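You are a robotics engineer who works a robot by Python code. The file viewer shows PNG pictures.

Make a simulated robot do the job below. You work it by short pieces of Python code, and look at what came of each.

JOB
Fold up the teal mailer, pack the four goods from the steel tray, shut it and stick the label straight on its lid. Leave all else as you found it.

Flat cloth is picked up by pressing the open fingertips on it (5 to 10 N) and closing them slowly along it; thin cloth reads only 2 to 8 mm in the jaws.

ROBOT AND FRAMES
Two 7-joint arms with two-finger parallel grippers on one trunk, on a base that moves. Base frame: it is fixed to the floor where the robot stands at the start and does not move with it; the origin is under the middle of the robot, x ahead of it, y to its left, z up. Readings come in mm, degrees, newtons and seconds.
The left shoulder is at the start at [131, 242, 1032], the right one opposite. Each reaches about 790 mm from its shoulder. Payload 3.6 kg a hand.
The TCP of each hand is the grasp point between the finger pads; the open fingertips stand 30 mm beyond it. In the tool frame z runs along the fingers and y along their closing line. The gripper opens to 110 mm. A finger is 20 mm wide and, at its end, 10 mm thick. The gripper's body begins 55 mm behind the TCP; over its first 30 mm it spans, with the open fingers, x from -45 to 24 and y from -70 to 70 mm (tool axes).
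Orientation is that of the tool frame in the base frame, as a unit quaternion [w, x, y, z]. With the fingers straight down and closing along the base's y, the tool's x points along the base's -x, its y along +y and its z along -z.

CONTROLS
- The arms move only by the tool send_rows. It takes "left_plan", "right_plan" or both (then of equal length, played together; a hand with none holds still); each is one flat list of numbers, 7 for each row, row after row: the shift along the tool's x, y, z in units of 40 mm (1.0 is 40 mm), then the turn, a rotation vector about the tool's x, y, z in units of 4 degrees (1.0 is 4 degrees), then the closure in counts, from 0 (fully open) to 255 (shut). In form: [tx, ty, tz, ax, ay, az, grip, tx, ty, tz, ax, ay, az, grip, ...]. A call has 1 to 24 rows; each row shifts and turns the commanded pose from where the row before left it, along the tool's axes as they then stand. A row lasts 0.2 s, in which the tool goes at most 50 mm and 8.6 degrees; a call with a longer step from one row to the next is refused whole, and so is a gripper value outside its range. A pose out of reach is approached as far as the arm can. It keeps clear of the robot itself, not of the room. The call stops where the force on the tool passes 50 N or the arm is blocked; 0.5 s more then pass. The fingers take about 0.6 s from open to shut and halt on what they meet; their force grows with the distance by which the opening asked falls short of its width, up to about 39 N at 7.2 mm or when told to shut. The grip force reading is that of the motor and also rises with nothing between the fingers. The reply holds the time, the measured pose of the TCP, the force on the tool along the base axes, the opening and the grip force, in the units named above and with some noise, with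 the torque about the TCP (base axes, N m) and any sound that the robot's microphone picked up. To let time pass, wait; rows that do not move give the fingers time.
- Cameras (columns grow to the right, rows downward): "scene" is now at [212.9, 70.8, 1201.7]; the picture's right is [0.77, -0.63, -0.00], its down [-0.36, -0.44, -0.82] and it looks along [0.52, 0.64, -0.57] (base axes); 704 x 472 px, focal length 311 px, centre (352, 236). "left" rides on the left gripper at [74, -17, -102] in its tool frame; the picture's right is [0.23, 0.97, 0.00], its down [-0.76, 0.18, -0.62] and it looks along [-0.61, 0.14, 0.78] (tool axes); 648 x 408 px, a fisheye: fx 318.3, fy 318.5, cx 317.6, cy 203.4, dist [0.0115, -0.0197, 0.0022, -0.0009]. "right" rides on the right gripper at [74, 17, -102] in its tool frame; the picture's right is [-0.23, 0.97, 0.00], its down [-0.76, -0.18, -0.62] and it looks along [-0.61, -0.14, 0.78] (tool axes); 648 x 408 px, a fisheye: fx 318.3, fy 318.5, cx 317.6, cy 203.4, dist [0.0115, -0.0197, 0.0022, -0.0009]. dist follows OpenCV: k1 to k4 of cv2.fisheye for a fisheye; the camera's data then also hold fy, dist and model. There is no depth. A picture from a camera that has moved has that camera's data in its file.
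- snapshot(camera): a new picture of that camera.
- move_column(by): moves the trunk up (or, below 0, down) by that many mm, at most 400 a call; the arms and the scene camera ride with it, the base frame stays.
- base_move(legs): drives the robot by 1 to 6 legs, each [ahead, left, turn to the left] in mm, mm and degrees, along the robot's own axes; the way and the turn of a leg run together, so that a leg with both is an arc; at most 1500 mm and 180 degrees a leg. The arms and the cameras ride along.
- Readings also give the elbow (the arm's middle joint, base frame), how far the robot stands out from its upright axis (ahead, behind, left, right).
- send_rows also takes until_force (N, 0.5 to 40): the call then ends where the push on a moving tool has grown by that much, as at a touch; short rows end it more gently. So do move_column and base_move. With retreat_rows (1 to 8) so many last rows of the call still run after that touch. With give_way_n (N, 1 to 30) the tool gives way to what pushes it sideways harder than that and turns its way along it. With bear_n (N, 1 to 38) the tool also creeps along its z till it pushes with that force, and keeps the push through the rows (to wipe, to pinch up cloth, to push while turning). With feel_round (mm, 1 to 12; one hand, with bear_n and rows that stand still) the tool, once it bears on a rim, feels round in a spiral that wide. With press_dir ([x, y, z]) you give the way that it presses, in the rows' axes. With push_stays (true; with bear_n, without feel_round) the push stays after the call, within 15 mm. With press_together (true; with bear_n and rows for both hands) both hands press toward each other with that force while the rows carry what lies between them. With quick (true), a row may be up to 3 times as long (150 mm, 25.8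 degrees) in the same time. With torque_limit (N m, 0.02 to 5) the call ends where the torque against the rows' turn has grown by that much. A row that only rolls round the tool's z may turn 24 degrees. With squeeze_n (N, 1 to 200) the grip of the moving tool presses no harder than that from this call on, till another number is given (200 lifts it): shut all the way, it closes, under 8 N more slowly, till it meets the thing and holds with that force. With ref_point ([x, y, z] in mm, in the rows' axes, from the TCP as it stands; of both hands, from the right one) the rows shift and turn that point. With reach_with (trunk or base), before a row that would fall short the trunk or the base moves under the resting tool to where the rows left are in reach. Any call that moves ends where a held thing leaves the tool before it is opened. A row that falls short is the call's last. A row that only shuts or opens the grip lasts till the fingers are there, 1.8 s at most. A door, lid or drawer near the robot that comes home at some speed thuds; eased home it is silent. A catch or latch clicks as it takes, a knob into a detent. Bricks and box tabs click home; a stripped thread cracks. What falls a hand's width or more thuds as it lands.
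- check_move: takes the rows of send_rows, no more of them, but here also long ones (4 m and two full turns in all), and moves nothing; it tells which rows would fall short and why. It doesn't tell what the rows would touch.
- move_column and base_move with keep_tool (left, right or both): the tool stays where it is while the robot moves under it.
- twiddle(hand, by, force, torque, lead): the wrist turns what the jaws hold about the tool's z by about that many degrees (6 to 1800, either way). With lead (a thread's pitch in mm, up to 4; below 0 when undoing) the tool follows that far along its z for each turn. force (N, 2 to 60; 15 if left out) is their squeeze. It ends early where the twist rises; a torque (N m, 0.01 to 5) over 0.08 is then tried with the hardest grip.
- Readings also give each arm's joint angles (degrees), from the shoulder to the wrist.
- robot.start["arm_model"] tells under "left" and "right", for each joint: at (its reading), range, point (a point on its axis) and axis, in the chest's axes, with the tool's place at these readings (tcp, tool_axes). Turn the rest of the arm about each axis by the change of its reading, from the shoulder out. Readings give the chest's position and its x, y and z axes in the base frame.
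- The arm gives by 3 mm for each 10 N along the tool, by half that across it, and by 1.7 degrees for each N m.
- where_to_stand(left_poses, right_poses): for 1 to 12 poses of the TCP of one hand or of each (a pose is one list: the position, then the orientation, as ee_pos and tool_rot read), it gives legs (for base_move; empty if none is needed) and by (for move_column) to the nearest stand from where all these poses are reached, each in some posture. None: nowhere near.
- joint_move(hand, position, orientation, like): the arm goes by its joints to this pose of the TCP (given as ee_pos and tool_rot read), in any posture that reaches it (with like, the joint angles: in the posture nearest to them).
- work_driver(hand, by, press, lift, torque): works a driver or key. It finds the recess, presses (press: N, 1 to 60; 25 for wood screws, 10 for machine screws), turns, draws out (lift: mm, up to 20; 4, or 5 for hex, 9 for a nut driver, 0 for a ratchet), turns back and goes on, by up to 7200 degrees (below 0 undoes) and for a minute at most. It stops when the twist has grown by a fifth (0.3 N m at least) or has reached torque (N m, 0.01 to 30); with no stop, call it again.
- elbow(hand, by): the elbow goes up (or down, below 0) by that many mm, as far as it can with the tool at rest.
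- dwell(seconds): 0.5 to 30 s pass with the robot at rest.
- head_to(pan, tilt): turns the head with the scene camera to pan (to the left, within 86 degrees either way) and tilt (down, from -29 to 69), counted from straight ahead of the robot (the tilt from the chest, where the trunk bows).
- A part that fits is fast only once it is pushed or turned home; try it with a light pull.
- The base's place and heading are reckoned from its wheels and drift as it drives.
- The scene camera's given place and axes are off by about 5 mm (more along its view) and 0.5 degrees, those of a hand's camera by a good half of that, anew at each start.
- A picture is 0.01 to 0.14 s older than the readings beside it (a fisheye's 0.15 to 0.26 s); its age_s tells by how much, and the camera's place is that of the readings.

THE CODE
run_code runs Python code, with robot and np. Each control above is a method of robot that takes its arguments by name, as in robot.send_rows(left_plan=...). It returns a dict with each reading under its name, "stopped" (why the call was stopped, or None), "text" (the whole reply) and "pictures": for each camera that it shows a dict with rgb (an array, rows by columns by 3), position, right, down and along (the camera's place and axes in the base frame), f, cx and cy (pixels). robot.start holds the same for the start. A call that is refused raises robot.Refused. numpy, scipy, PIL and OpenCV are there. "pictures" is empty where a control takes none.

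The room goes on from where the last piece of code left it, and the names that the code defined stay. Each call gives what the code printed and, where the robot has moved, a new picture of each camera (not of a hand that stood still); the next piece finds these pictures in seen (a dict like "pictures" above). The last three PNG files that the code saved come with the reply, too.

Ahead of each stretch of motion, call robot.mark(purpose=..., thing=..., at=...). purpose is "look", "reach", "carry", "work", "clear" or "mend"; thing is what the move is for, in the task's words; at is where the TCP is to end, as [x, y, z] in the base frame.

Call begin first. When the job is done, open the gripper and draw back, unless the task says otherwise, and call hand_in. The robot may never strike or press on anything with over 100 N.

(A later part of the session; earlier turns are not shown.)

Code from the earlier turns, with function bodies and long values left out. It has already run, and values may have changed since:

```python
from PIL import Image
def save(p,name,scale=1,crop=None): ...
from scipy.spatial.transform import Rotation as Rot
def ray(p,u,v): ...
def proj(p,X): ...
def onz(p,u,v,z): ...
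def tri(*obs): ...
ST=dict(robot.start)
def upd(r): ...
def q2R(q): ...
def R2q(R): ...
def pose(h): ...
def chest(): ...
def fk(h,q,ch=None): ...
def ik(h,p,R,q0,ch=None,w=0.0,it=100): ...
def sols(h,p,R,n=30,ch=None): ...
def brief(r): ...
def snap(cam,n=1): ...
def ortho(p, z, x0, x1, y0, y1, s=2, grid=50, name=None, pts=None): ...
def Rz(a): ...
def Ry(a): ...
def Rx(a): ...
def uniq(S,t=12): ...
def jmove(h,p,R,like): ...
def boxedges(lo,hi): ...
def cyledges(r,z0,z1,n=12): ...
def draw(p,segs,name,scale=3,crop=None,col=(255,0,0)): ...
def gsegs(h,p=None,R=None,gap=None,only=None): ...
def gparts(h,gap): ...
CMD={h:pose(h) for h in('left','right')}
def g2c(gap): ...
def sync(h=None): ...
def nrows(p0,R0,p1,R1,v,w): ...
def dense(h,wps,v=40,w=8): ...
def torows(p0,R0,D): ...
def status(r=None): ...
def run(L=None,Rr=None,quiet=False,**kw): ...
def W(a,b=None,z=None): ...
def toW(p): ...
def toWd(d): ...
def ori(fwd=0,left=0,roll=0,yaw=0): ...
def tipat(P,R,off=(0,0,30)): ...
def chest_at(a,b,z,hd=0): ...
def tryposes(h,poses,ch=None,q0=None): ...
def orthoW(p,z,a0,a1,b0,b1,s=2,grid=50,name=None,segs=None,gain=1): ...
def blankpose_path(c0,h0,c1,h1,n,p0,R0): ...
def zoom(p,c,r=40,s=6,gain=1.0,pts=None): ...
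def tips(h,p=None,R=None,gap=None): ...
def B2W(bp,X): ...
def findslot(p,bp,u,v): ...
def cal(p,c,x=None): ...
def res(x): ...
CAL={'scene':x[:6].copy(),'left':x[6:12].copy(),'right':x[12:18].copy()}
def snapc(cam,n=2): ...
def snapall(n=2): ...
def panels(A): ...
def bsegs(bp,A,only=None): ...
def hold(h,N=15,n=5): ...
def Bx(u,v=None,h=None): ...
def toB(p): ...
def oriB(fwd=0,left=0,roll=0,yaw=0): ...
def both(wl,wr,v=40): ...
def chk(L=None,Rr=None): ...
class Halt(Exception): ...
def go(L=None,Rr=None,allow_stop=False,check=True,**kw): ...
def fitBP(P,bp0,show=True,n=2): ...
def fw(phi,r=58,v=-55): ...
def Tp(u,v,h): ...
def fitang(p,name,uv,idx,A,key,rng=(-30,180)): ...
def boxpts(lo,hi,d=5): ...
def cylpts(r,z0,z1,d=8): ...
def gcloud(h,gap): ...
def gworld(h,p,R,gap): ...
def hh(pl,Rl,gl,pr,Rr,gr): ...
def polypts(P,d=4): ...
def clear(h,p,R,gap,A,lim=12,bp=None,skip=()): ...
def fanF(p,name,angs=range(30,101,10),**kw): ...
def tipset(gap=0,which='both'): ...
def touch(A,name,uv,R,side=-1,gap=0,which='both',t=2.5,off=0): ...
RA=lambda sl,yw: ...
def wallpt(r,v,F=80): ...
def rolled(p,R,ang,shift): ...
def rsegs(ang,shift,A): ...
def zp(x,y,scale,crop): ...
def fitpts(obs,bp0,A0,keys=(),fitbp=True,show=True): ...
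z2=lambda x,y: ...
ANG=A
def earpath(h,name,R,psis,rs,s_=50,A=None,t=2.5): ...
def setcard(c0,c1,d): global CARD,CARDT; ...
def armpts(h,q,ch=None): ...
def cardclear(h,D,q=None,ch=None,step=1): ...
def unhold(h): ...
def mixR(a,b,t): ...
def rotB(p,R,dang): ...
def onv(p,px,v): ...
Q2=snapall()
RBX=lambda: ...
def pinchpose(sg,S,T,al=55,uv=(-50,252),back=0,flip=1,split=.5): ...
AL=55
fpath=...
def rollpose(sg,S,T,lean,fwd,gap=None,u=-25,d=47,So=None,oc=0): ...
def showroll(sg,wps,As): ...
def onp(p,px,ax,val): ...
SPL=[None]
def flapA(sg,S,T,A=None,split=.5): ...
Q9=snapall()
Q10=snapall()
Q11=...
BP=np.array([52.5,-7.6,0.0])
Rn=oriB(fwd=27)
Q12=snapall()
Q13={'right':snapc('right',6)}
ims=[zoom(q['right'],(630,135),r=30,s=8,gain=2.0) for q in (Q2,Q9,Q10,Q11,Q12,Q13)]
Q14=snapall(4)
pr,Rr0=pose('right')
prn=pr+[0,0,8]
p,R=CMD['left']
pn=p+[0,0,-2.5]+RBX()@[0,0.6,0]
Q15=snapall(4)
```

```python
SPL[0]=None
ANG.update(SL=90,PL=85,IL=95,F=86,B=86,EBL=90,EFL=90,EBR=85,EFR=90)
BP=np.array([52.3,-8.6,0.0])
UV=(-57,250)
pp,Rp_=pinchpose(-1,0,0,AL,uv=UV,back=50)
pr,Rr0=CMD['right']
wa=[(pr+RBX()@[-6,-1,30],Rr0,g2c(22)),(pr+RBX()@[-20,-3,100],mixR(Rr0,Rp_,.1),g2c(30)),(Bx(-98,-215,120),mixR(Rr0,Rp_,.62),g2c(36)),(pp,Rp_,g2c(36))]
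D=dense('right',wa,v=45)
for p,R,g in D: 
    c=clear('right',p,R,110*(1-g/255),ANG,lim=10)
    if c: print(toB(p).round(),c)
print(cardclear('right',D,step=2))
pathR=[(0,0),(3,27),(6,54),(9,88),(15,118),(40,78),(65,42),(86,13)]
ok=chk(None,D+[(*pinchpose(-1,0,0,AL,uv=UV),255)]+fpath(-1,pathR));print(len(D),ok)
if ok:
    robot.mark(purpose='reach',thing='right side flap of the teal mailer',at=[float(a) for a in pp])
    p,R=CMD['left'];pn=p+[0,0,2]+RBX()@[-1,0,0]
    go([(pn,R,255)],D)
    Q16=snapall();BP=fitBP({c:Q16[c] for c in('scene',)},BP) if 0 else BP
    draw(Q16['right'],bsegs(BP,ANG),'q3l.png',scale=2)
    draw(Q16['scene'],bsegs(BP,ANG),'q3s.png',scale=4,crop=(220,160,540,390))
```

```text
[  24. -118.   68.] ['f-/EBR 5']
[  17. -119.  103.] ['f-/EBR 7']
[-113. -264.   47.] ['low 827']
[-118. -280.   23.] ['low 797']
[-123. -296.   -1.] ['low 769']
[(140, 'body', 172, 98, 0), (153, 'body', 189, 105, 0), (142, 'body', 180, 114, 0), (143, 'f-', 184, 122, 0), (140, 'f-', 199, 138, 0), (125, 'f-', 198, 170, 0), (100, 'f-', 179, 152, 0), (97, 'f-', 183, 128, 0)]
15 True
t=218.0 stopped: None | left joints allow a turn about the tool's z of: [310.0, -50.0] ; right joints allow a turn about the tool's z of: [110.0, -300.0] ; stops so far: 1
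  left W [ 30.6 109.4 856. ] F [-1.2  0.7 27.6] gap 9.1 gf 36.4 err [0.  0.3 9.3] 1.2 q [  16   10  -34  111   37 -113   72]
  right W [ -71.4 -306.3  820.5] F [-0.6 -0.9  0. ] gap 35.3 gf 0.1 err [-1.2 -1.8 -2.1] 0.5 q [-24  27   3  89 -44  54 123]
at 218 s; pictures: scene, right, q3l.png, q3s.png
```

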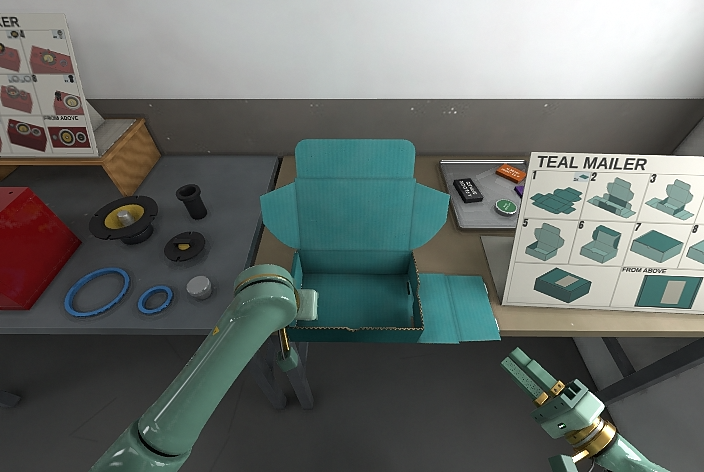

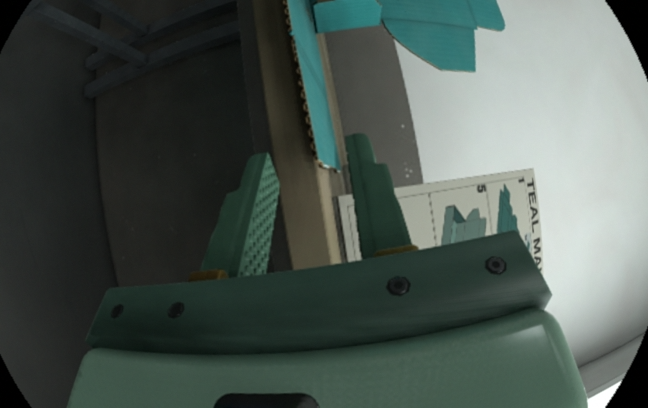

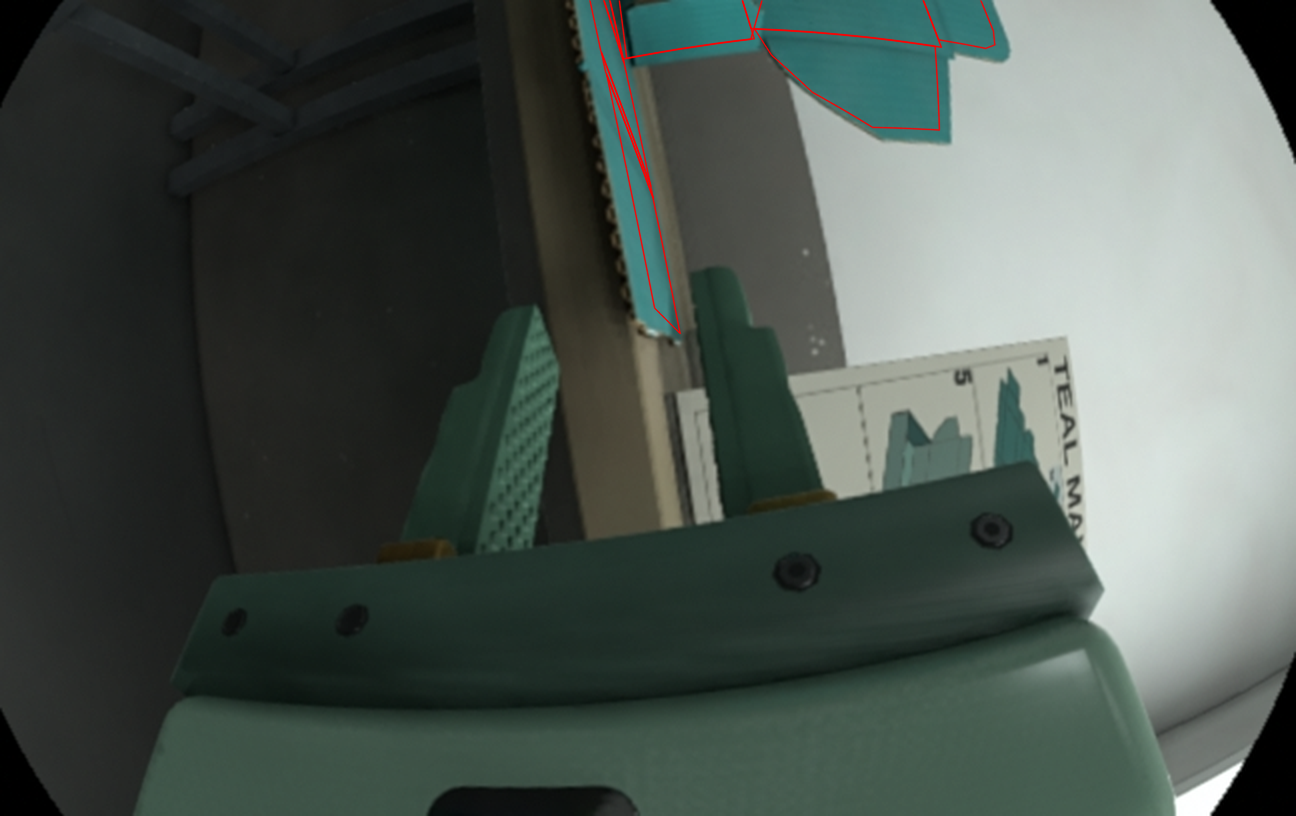

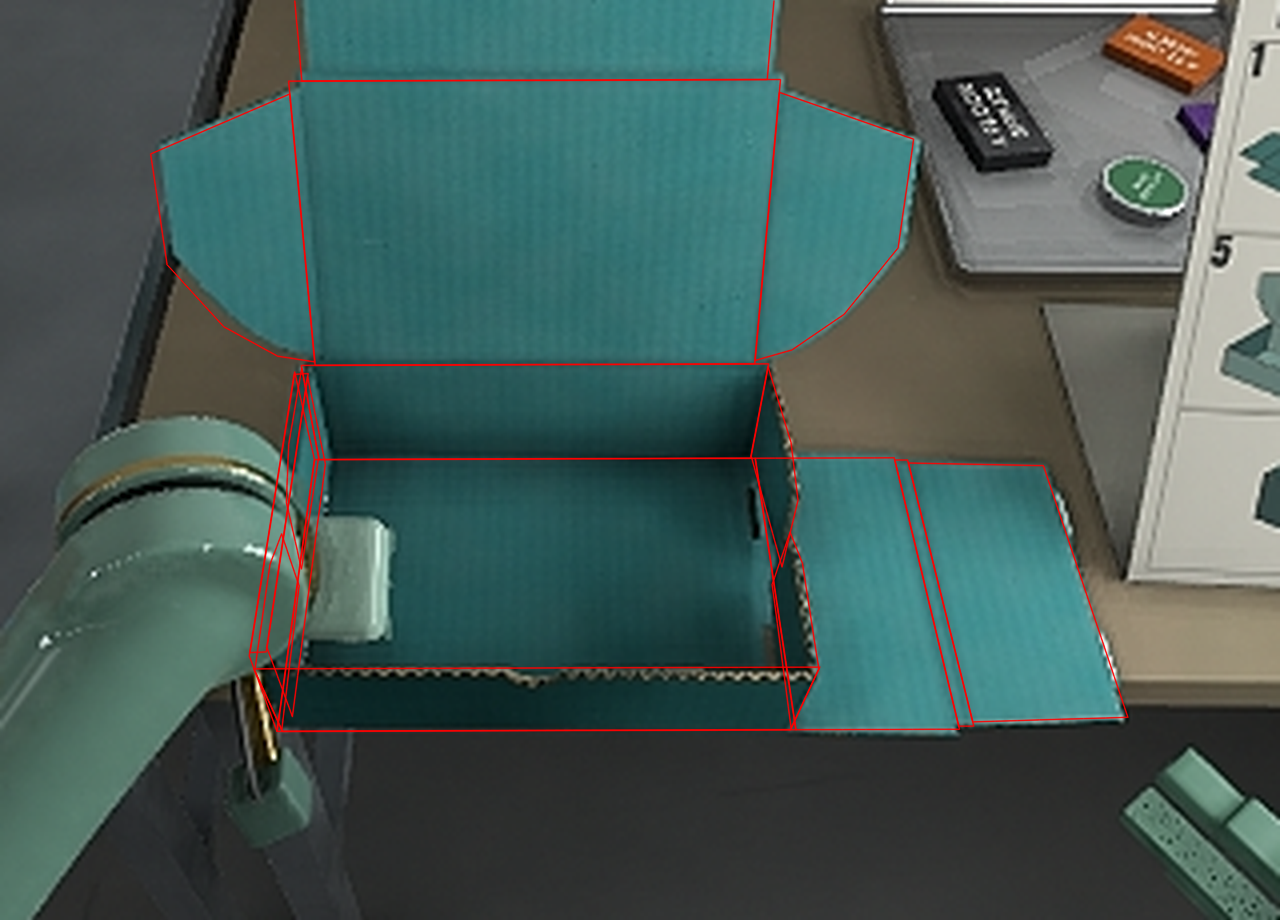

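```python
p=Q16['right'];pt,Rt=pose('right')
T_=[pt+Rt@np.array([x,y,30]) for x in(-10,10) for y in(-17.65,17.65)]
print(toB(p['position']))
im=zoom(p,(305,150),r=60,s=8,gain=1.4,pts=[proj(p,X)[0] for X in T_]+[proj(p,W(4,b,821.3))[0] for b in(-280,-320,-360)]+[proj(p,Bx(-71,-276.5,0))[0]]);Image.fromarray(im).save('z1.png')
print('corner',onp(p,(316.5,159),0,-71),onp(p,(309,120),0,-72),'S step',onp(p,(292,32),0,-76.5),'rear corner',onp(p,(340,170),0,71))
X,e=tri((p,316.5,159),(Q16['scene'],*zp(1126,717,4,(220,160,540,390))));print(toB(X),e)
X,e=tri((p,292,32),(Q16['scene'],*zp(958,733,4,(220,160,540,390))));print(toB(X),e)
print(toW(onz(Q16['scene'],*zp(1200,683,4,(220,160,540,390)),821.3)))
```

```text
[-250.  -295.6   12.8]
corner [ -71.  -278.4   -6.3] [ -72.  -255.6   -6.2] S step [ -76.5 -200.2   -5.4] rear corner [  71.  -280.3   -0.2]
[ -68.4 -278.5   -6.4] [0.4, 0.4]
[ -75.3 -198.6   -6.1] [1.0, 1.0]
[  -0.8 -326.6  821.3]
at 218 s; pictures: z1.png
```

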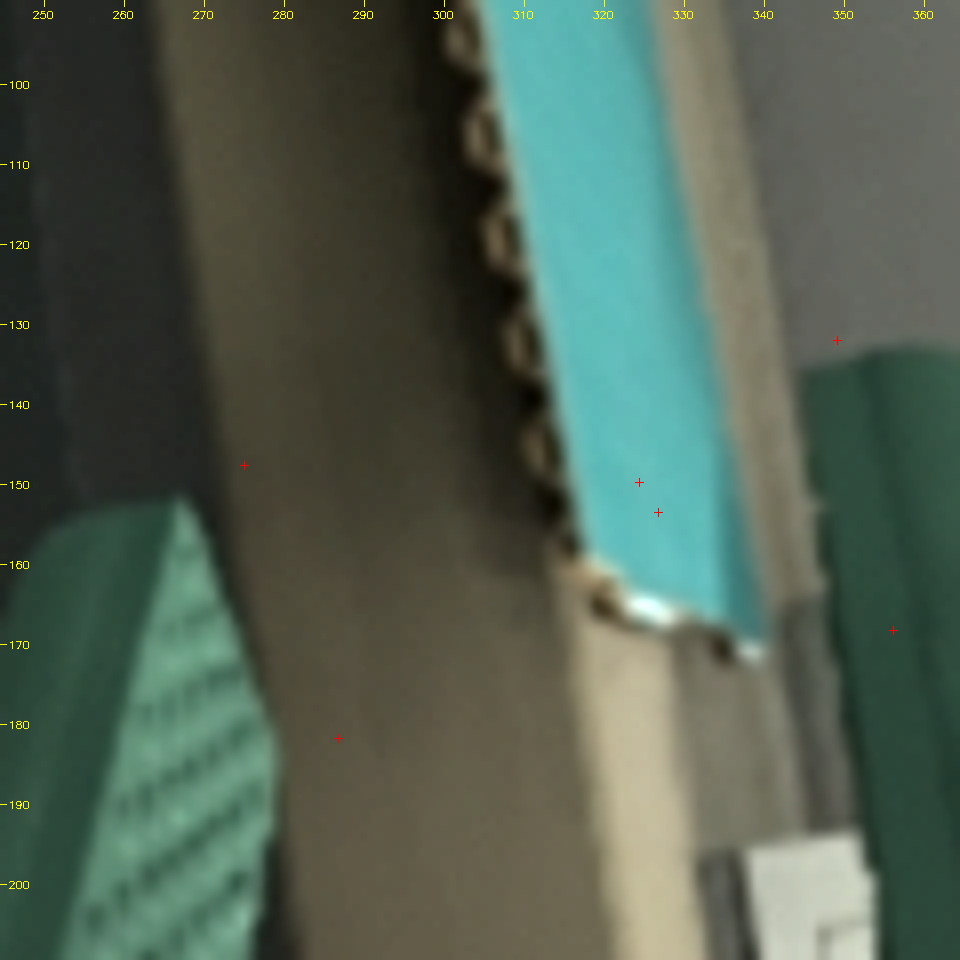

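```python
print(CAL)
raw=snap('right',1);r_=robot.snapshot(camera='right');print(r_['text'][:300]); 
print(toW(raw['position']),toW(p['position']))
def camtool(p,pt,Rt): return (Rt.T@(p['position']-pt)).round(1),[(Rt.T@p[k]).round(3) for k in('right','down','along')]
print(camtool(raw,pt,Rt));print(camtool(p,pt,Rt))
print([proj(raw,X)[0].round(1) for X in T_],[proj(p,X)[0].round(1) for X in T_])
```

```text
{'scene': array([ 1. , -1.7,  7.6,  0. ,  0.1,  0.2]), 'left': array([ 1.9, -3.2,  0.9, -0.5, -0.2, -0.1]), 'right': array([ 2.1,  0.2,  0.9,  0.5,  0.2, -0. ])}
taken
[-198.8 -303.5  834.9] [-197.7 -304.2  836.8]
(array([  75.1,   15.4, -102.8]), [array([-0.2,  1. , -0. ]), array([-0.8, -0.2, -0.6]), array([-0.6, -0.1,  0.8])])
(array([  73.9,   17.2, -102.2]), [array([-0.2,  1. , -0. ]), array([-0.8, -0.2, -0.6]), array([-0.6, -0.1,  0.8])])
[array([292.1, 179.5]), array([361.2, 166.1]), array([280.7, 145.5]), array([354.5, 130.2])] [array([286.8, 181.8]), array([356.2, 168.3]), array([275.1, 147.6]), array([349.1, 132.1])]
at 218 s; pictures: none, as the robot has not moved
```

```python
cr=(220,160,540,390);S_=Q16['scene']
Image.fromarray(zoom(p,(350,40),r=65,s=7,gain=1.3)).save('z1.png')
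Image.fromarray(zoom(Q16['left'],(324,120),r=120,s=4,gain=1.5)).save('z2.png')
for nm,a,b in(('flap rear corner',(340,170),(1046,465)),('dust tip',(475,71.5),(921,139)),('dust low',(440,69.5),(904,247)),('lid hinge',(381,20),(769,365)),('lid front',(475,28),(783,75))):
    X,e=tri((p,*a),(S_,*zp(*b,4,cr)));print(nm,toB(X).round(1),e)
PN=panels(ANG);print(PN['DR'][0].round(),PN['L'][0].round())
print('left tool vs cmd',Rot.from_matrix(pose('left')[1]@CMD['left'][1].T).as_rotvec(degrees=True))
```

```text
flap rear corner [  71.9 -279.5   -0.7] [0.9, 0.9]
dust tip [ 123.2 -181.7  188.8] [4.1, 4.1]
dust low [ 104.9 -180.7  136.3] [3.0, 3.0]
lid hinge [  79.5 -119.4   78.1] [2.1, 2.1]
lid front [ 135.4 -115.2  216.2] [3.6, 3.6]
[[  82. -111.   77.]
 [  85. -129.   82.]
 [  92. -153.  101.]
 [ 105. -175.  135.]
 [ 124. -175.  186.]
 [ 132. -111.  207.]] [[  82. -111.   75.]
 [  82.  111.   75.]
 [ 135.  111.  213.]
 [ 135. -111.  213.]]
left tool vs cmd [-0.1  1.2 -0.1]
at 218 s; pictures: z1.png, z2.png
```

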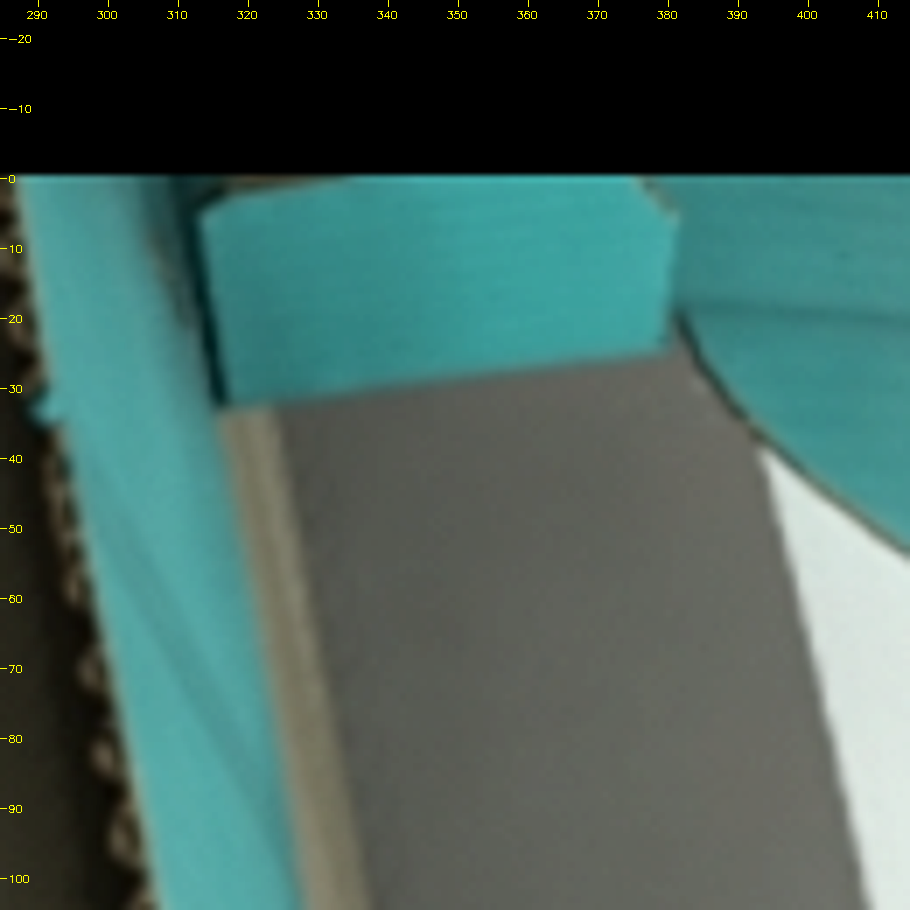

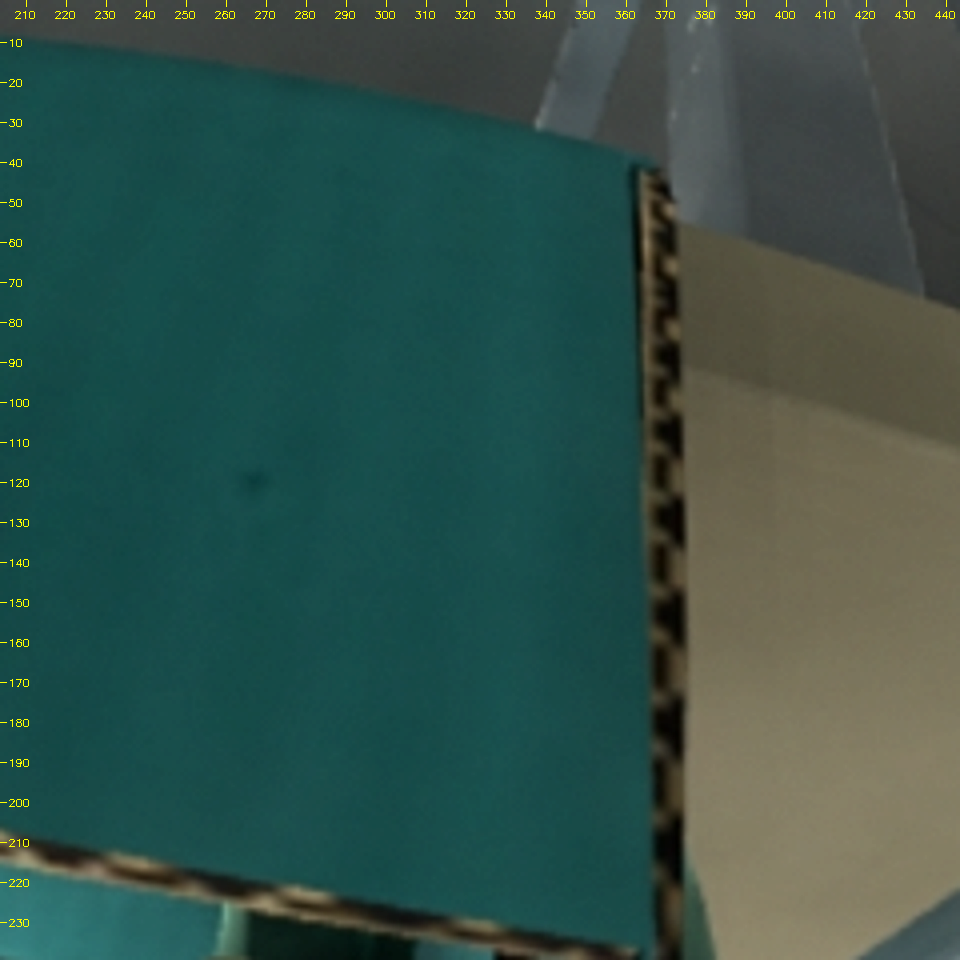

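```python
Q17=snapall(3);p=Q17['right']
draw(p,bsegs(BP,ANG)+[(W(3,-200,821.3),W(3,-500,821.3))],'q3l.png',scale=2)
Image.fromarray(zoom(p,(305,150),r=60,s=8,gain=1.4)).save('z1.png')
print(toW(p['position']),p.get('age_s'))
```

```text
[-197.7 -304.2  836.8] 0.197
at 218 s; pictures: q3l.png, z1.png
```

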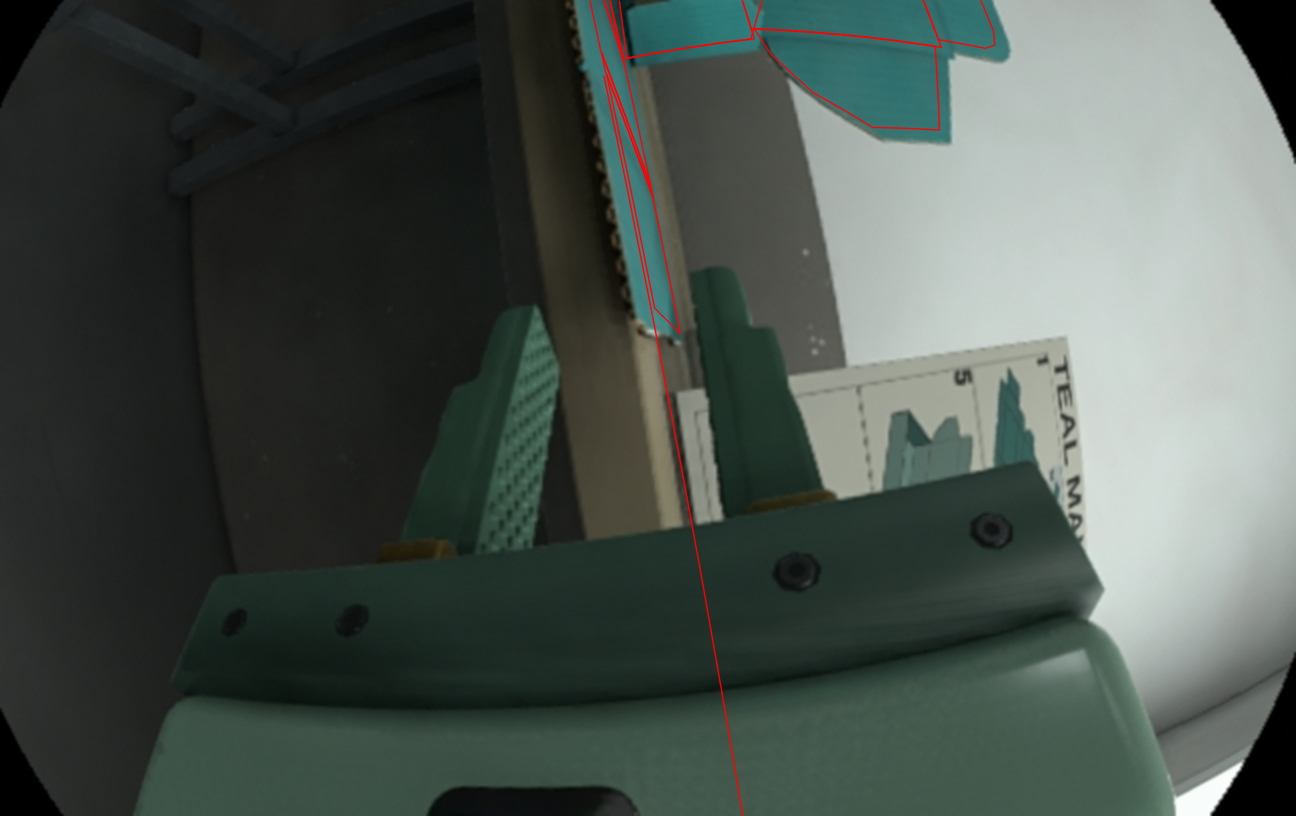

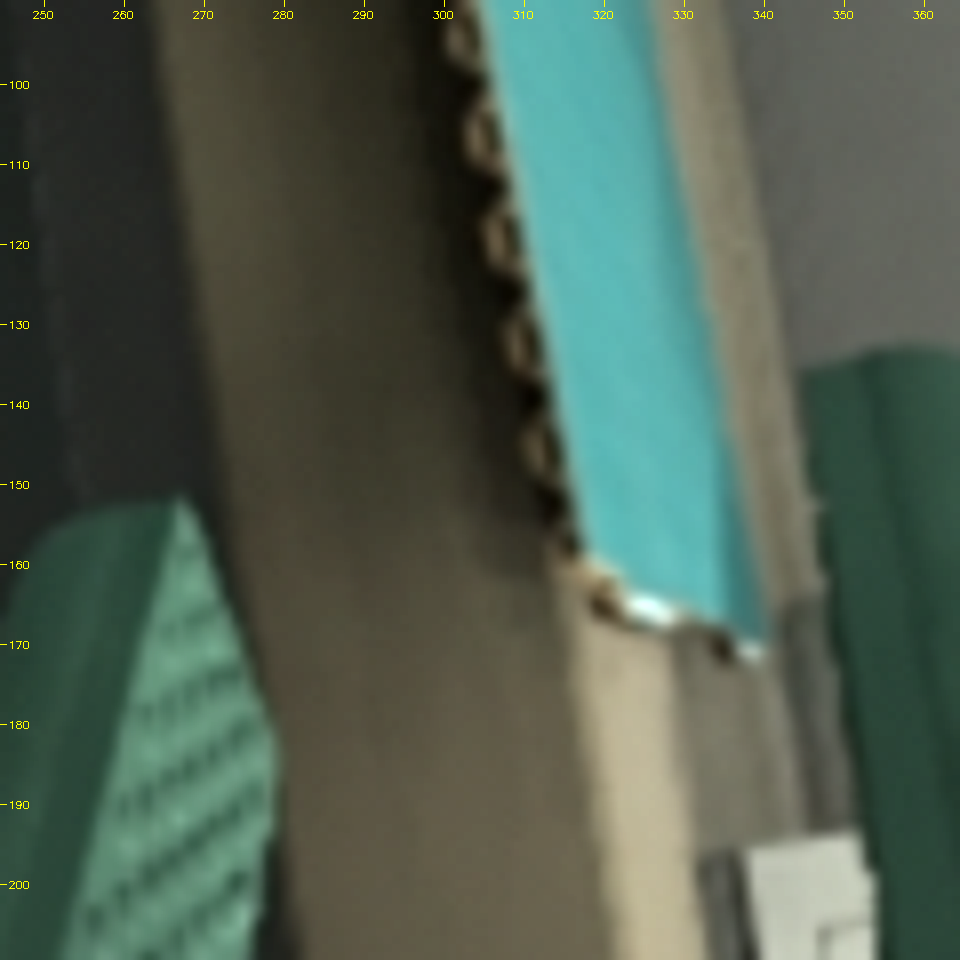

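```python
p,R=CMD['left'];o=Bx(-49,117,-2.7);Qr=Rot.from_rotvec(RBX()@[0,np.radians(3.0),0]).as_matrix()
pm=pose('left')[0];pl2=o+Qr@(pm-o)-[0,0,7.5];Rl2=Qr@R;print(toB(pl2),toB(p))
UV=(-58,250)
pg,Rg=pinchpose(-1,0,0,AL,uv=UV);pg=pg-[0,0,2]
robot.mark(purpose='reach',thing='right side flap of the teal mailer',at=[float(a) for a in pg])
go(dense('left',[(pl2,Rl2,255,3)]),dense('right',[(pg,Rg,g2c(20),3)],v=25))
print(ST['left_wrist_torque'])
Q18=snapall(2);p=Q18['right'];pt,Rt=pose('right')
draw(p,bsegs(BP,ANG)+[(W(3,-200,821.3),W(3,-500,821.3))],'q3l.png',scale=2)
Image.fromarray(zoom(p,(305,150),r=60,s=8,gain=1.4)).save('z1.png')
```

```text
[-20. 118.  23.] [-21.8 117.7  22.7]
t=219.2 stopped: None | left joints allow a turn about the tool's z of: [310.0, -50.0] ; right joints allow a turn about the tool's z of: [110.0, -310.0] ; stops so far: 1
  left W [ 31.  109.9 855.4] F [-3.3 -0.9 22.9] gap 9.1 gf 36.6 err [-1.3  0.4  8.4] 0.0 q [  17    9  -32  110   39 -116   72]
  right W [ -31.3 -277.2  817.3] F [-0.6  0.4  0. ] gap 19.3 gf 0.0 err [-1.  -1.4 -3.3] 0.2 q [-17  25  -2  88 -44  48 126]
[0.02, -0.13, 0.02]
at 219 s; pictures: scene, right, q3l.png, z1.png
```

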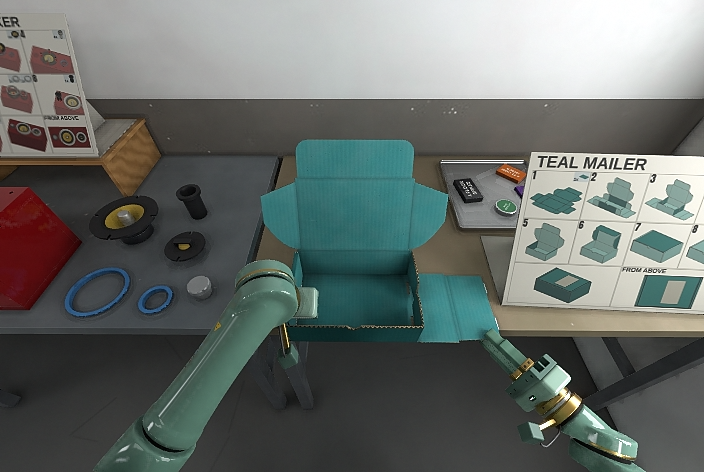

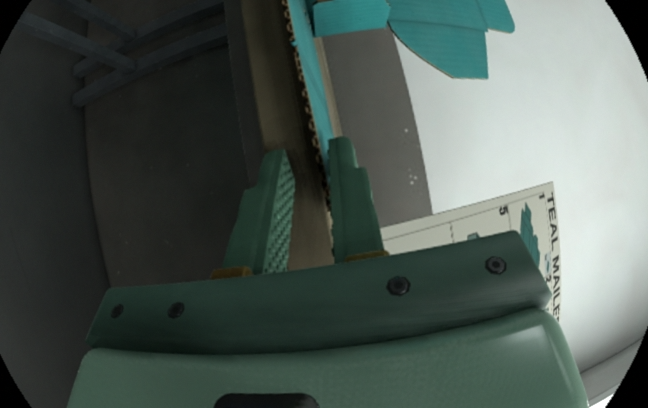

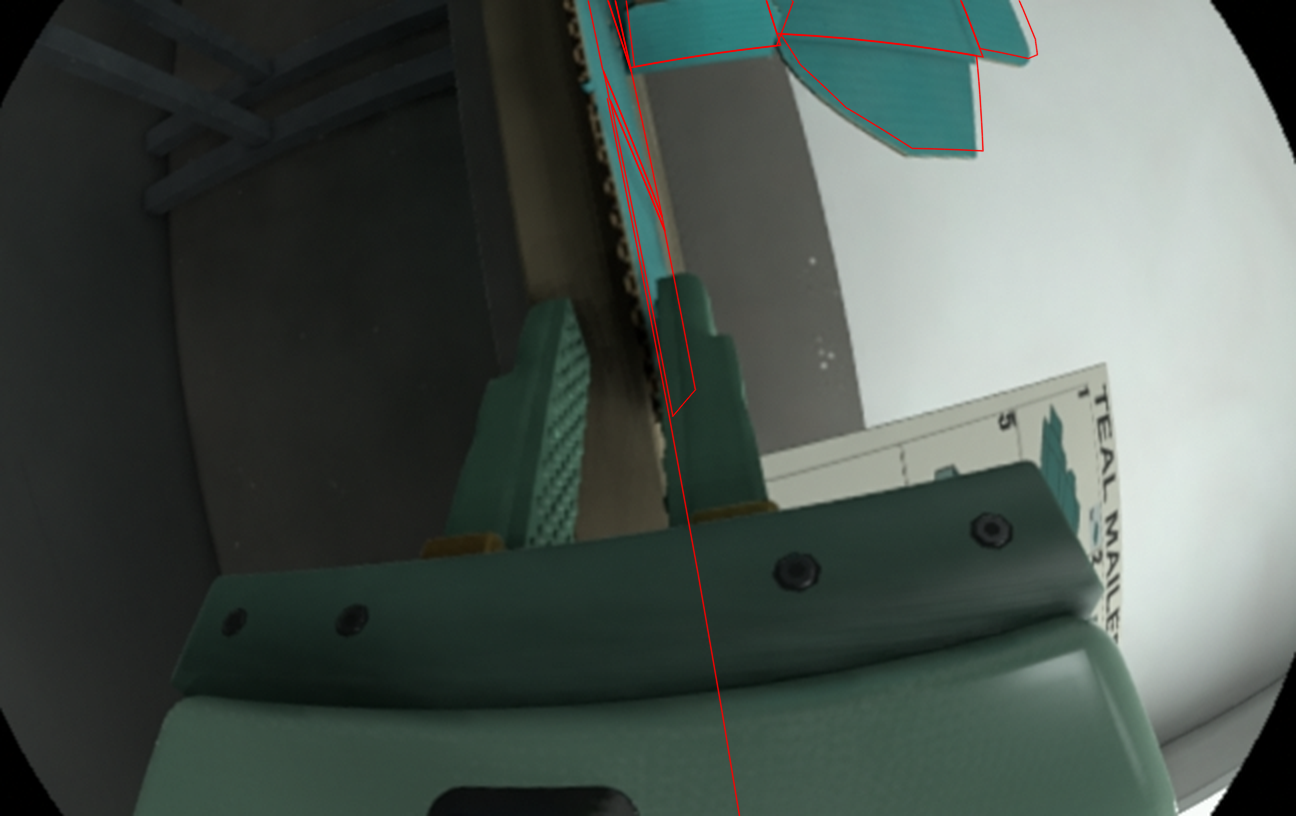

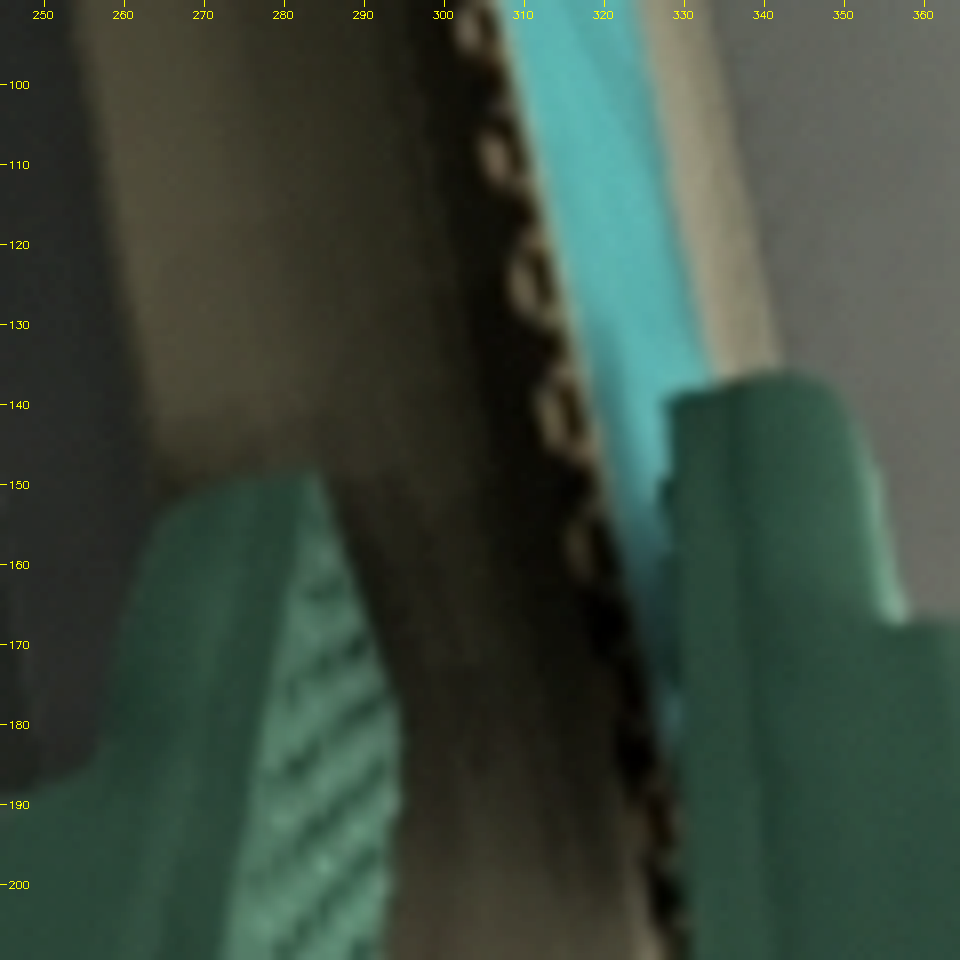

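```python
raw=snap('right',1);print(camtool(raw,pt,Rt)[0],toW(raw['position']),toW(Q18['right']['position']))
# flap's edge in the tool frame, with the calibration tied to the pads
o,d=ray(p,323,175);ot=Rt.T@(o-pt);dt=Rt.T@d;print(ot,dt,[(ot+dt*(x-ot[0])/dt[0]).round(1) for x in(10,0)])
for px in((277,175),(330,175)):
    o,d=ray(p,*px);dt=Rt.T@d;print((ot+dt*(10-ot[0])/dt[0]).round(1))
print(onp(p,(323,175),0,-72))
```

```text
[  74.    16.6 -102.8] [-157.9 -275.   833.7] [-156.8 -275.7  835.6]
[  72.8   18.4 -102.2] [-0.5 -0.1  0.8] [array([10. ,  6. , -3.5]), array([ 0. ,  4. , 12.2])]
[ 10.  -12.5   3.1]
[10.   8.6 -4.4]
[ -72.  -261.5   -2.8]
at 219 s; pictures: none, as the robot has not moved
```

```python
pg,Rg=pinchpose(-1,0,0,AL,uv=UV);off=np.array([0.5,1.0,3.0])
robot.mark(purpose='reach',thing='right side flap of the teal mailer',at=[float(a) for a in pg])
go(None,dense('right',[(pg+off,Rg,g2c(12),1),(pg+off,Rg,255,1)],v=25))
if 1<ST['right_finger_gap']<4:
    D=fpath(-1,[(0,0),(3,27),(6,54)]);D=[(p_+off*(1-(i+1)/len(D)*0.7),R_,g_) for i,(p_,R_,g_) in enumerate(D)]
    robot.mark(purpose='work',thing='right side flap of the teal mailer',at=[float(a) for a in D[-1][0]])
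    go(None,D)
    print(ST['right_wrist_torque'],toW(ST['right_elbow']))
    Q4=snapall();draw(Q4['right'],bsegs(BP,flapA(-1,6,54)),'q4l.png',scale=2)
    draw(Q4['scene'],bsegs(BP,flapA(-1,6,54)),'q4s.png',scale=4,crop=(220,160,540,390))
    print(chk(None,fpath(-1,pathR[2:])))
```

```text
t=219.9 stopped: None | right joints allow a turn about the tool's z of: [110.0, -310.0] ; stops so far: 1
  left W [ 31.1 109.9 855.3] F [-3.9  1.1 24.1] gap 9.0 gf 36.4 err [-1.2  0.4  8.3] 0.2 q [  17    9  -32  110   39 -116   72]
  right W [ -30.9 -276.4  822.5] F [ 0.  -1.9 -0.1] gap 2.0 gf 38.7 err [-1.1 -1.7 -3.1] 0.3 q [-17  26  -2  89 -44  47 127]
t=222.0 stopped: None | right joints allow a turn about the tool's z of: [160.0, -350.0] ; stops so far: 1
  left W [ 31.4 110.  855.3] F [-1.8  1.3 24.8] gap 9.0 gf 36.8 err [-0.9  0.6  8.3] 0.4 q [  17    9  -32  109   39 -116   72]
  right W [ -29.5 -243.   887.2] F [ 0.5 -0.9  0.4] gap 2.0 gf 38.6 err [ 0.7 -0.9 -3.3] 0.9 q [  2  64 -47 129 -16 -45 125]
[0.09, -0.25, -0.25] [-341.9 -518.6 1080.1]
True
at 222 s; pictures: scene, right, q4l.png, q4s.png
```

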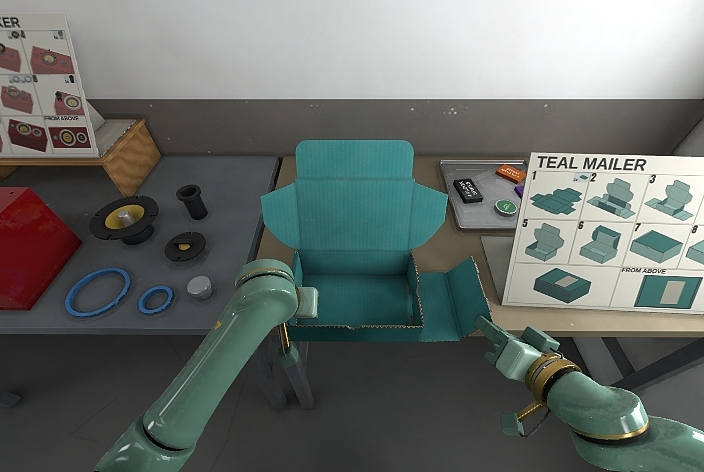

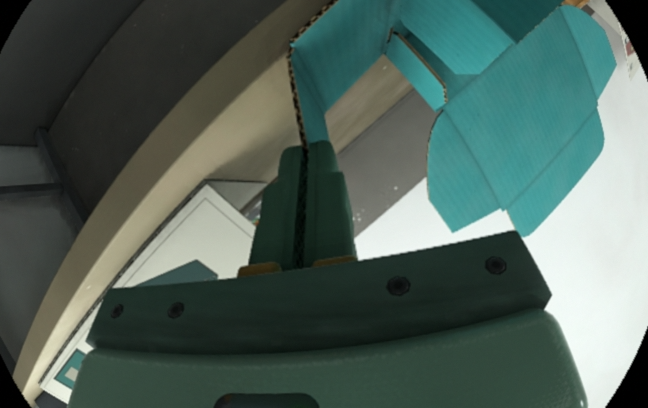

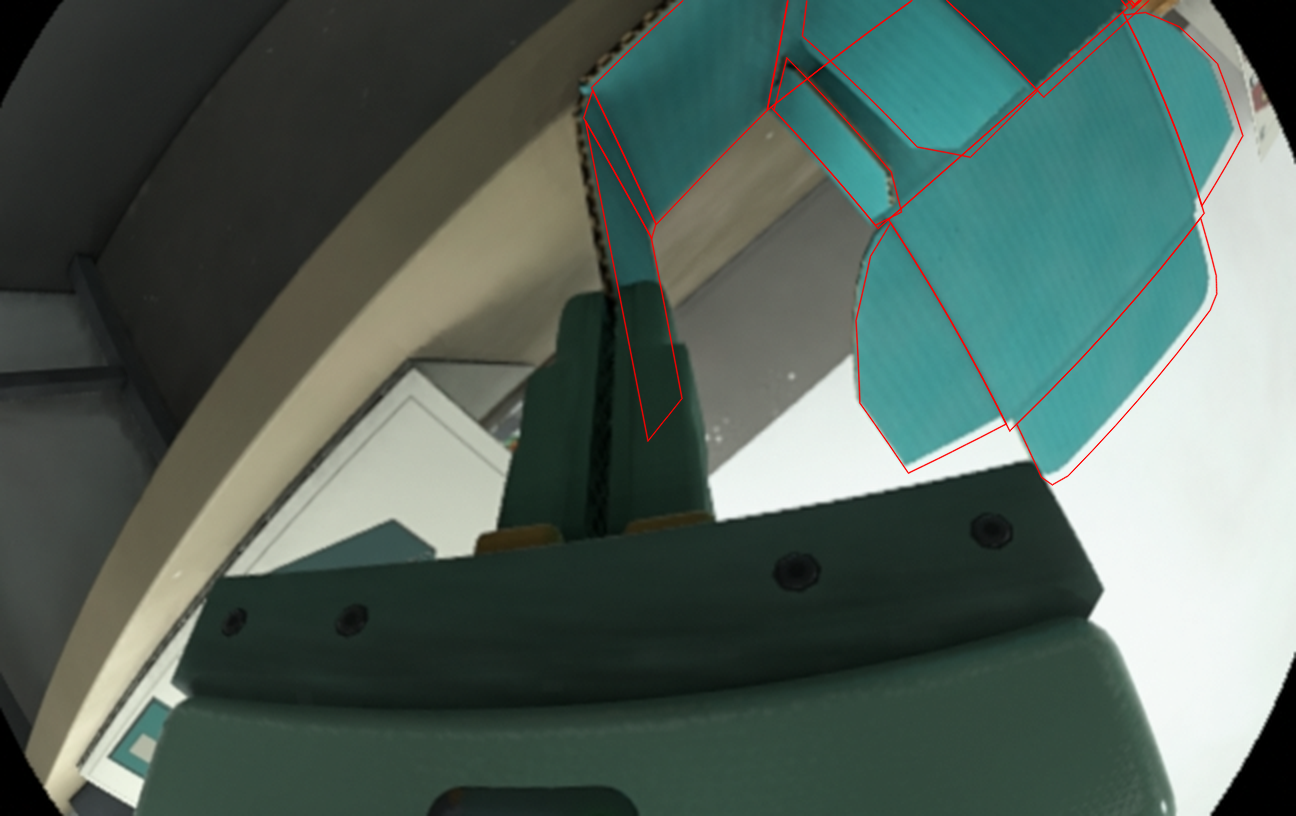

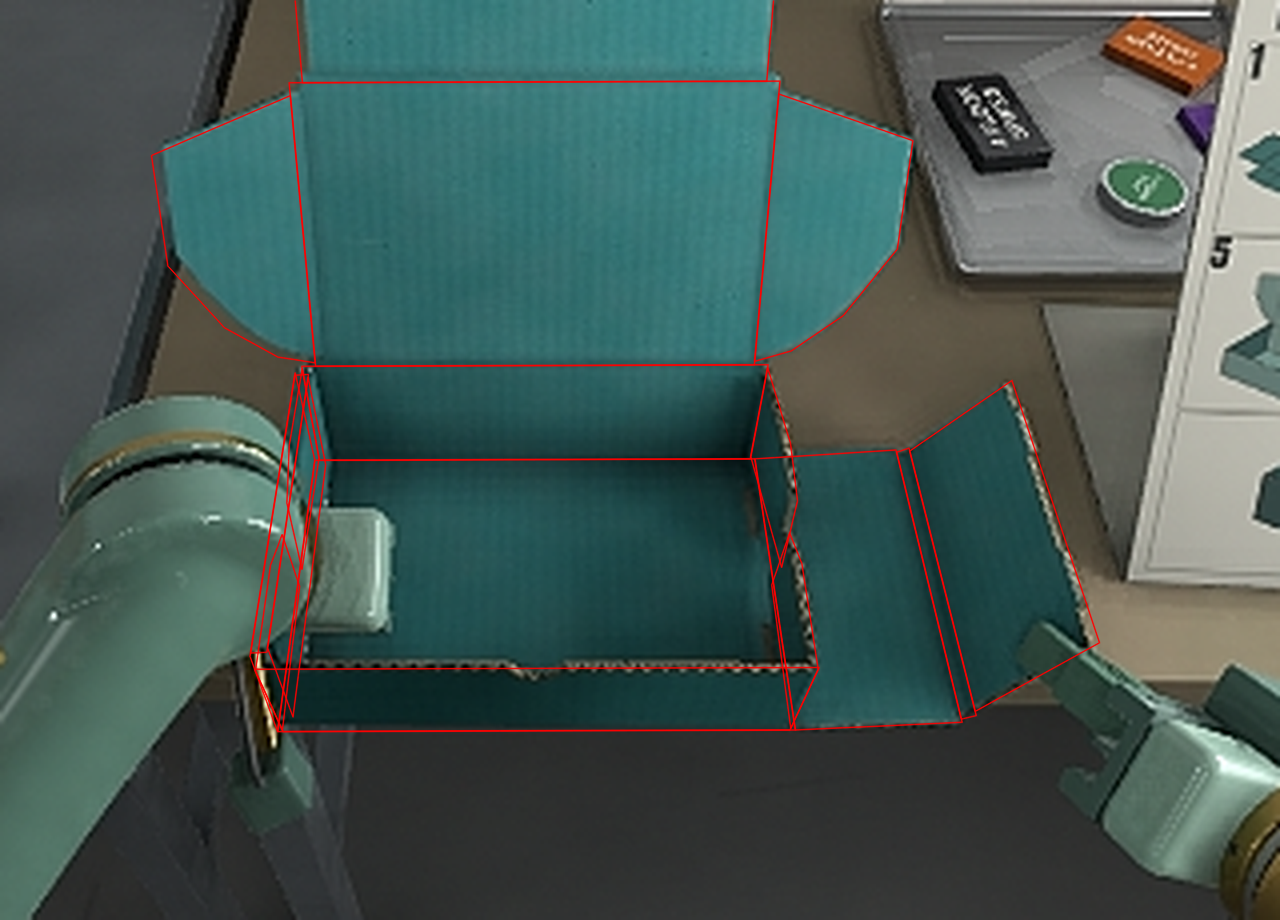

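```python
BP=np.array([52.8,-8.8,-0.1])
D=[(p_+[0,0,2.0],R_,g_) for p_,R_,g_ in fpath(-1,pathR[2:])]
robot.mark(purpose='work',thing='right side flap of the teal mailer',at=[float(a) for a in D[-1][0]])
go(None,D)
print(ST['right_wrist_torque'],toW(ST['right_elbow']))
Q4=snapall();draw(Q4['right'],bsegs(BP,flapA(-1,86,13)),'q4l.png',scale=2)
save(Q4['scene'],'q4s.png',scale=4,crop=(220,160,540,390))
```

```text
t=226.2 stopped: None | right joints allow a turn about the tool's z of: [100.0, -360.0] ; stops so far: 1
  left W [ 32.1 110.2 854.8] F [-2.3  1.7 24.7] gap 9.0 gf 36.4 err [-0.2  0.8  7.8] 0.6 q [  17    9  -32  109   39 -116   72]
  right W [ -29.7 -125.2  968.2] F [ 0.3 -1.6  3.7] gap 2.0 gf 38.6 err [ 0.2 -1.  -2.2] 0.7 q [  14   22  -54  138   10 -119   84]
[-0.22, 0.19, -0.02] [-294.3 -339.1  947.8]
at 226 s; pictures: scene, right, q4l.png, q4s.png
```

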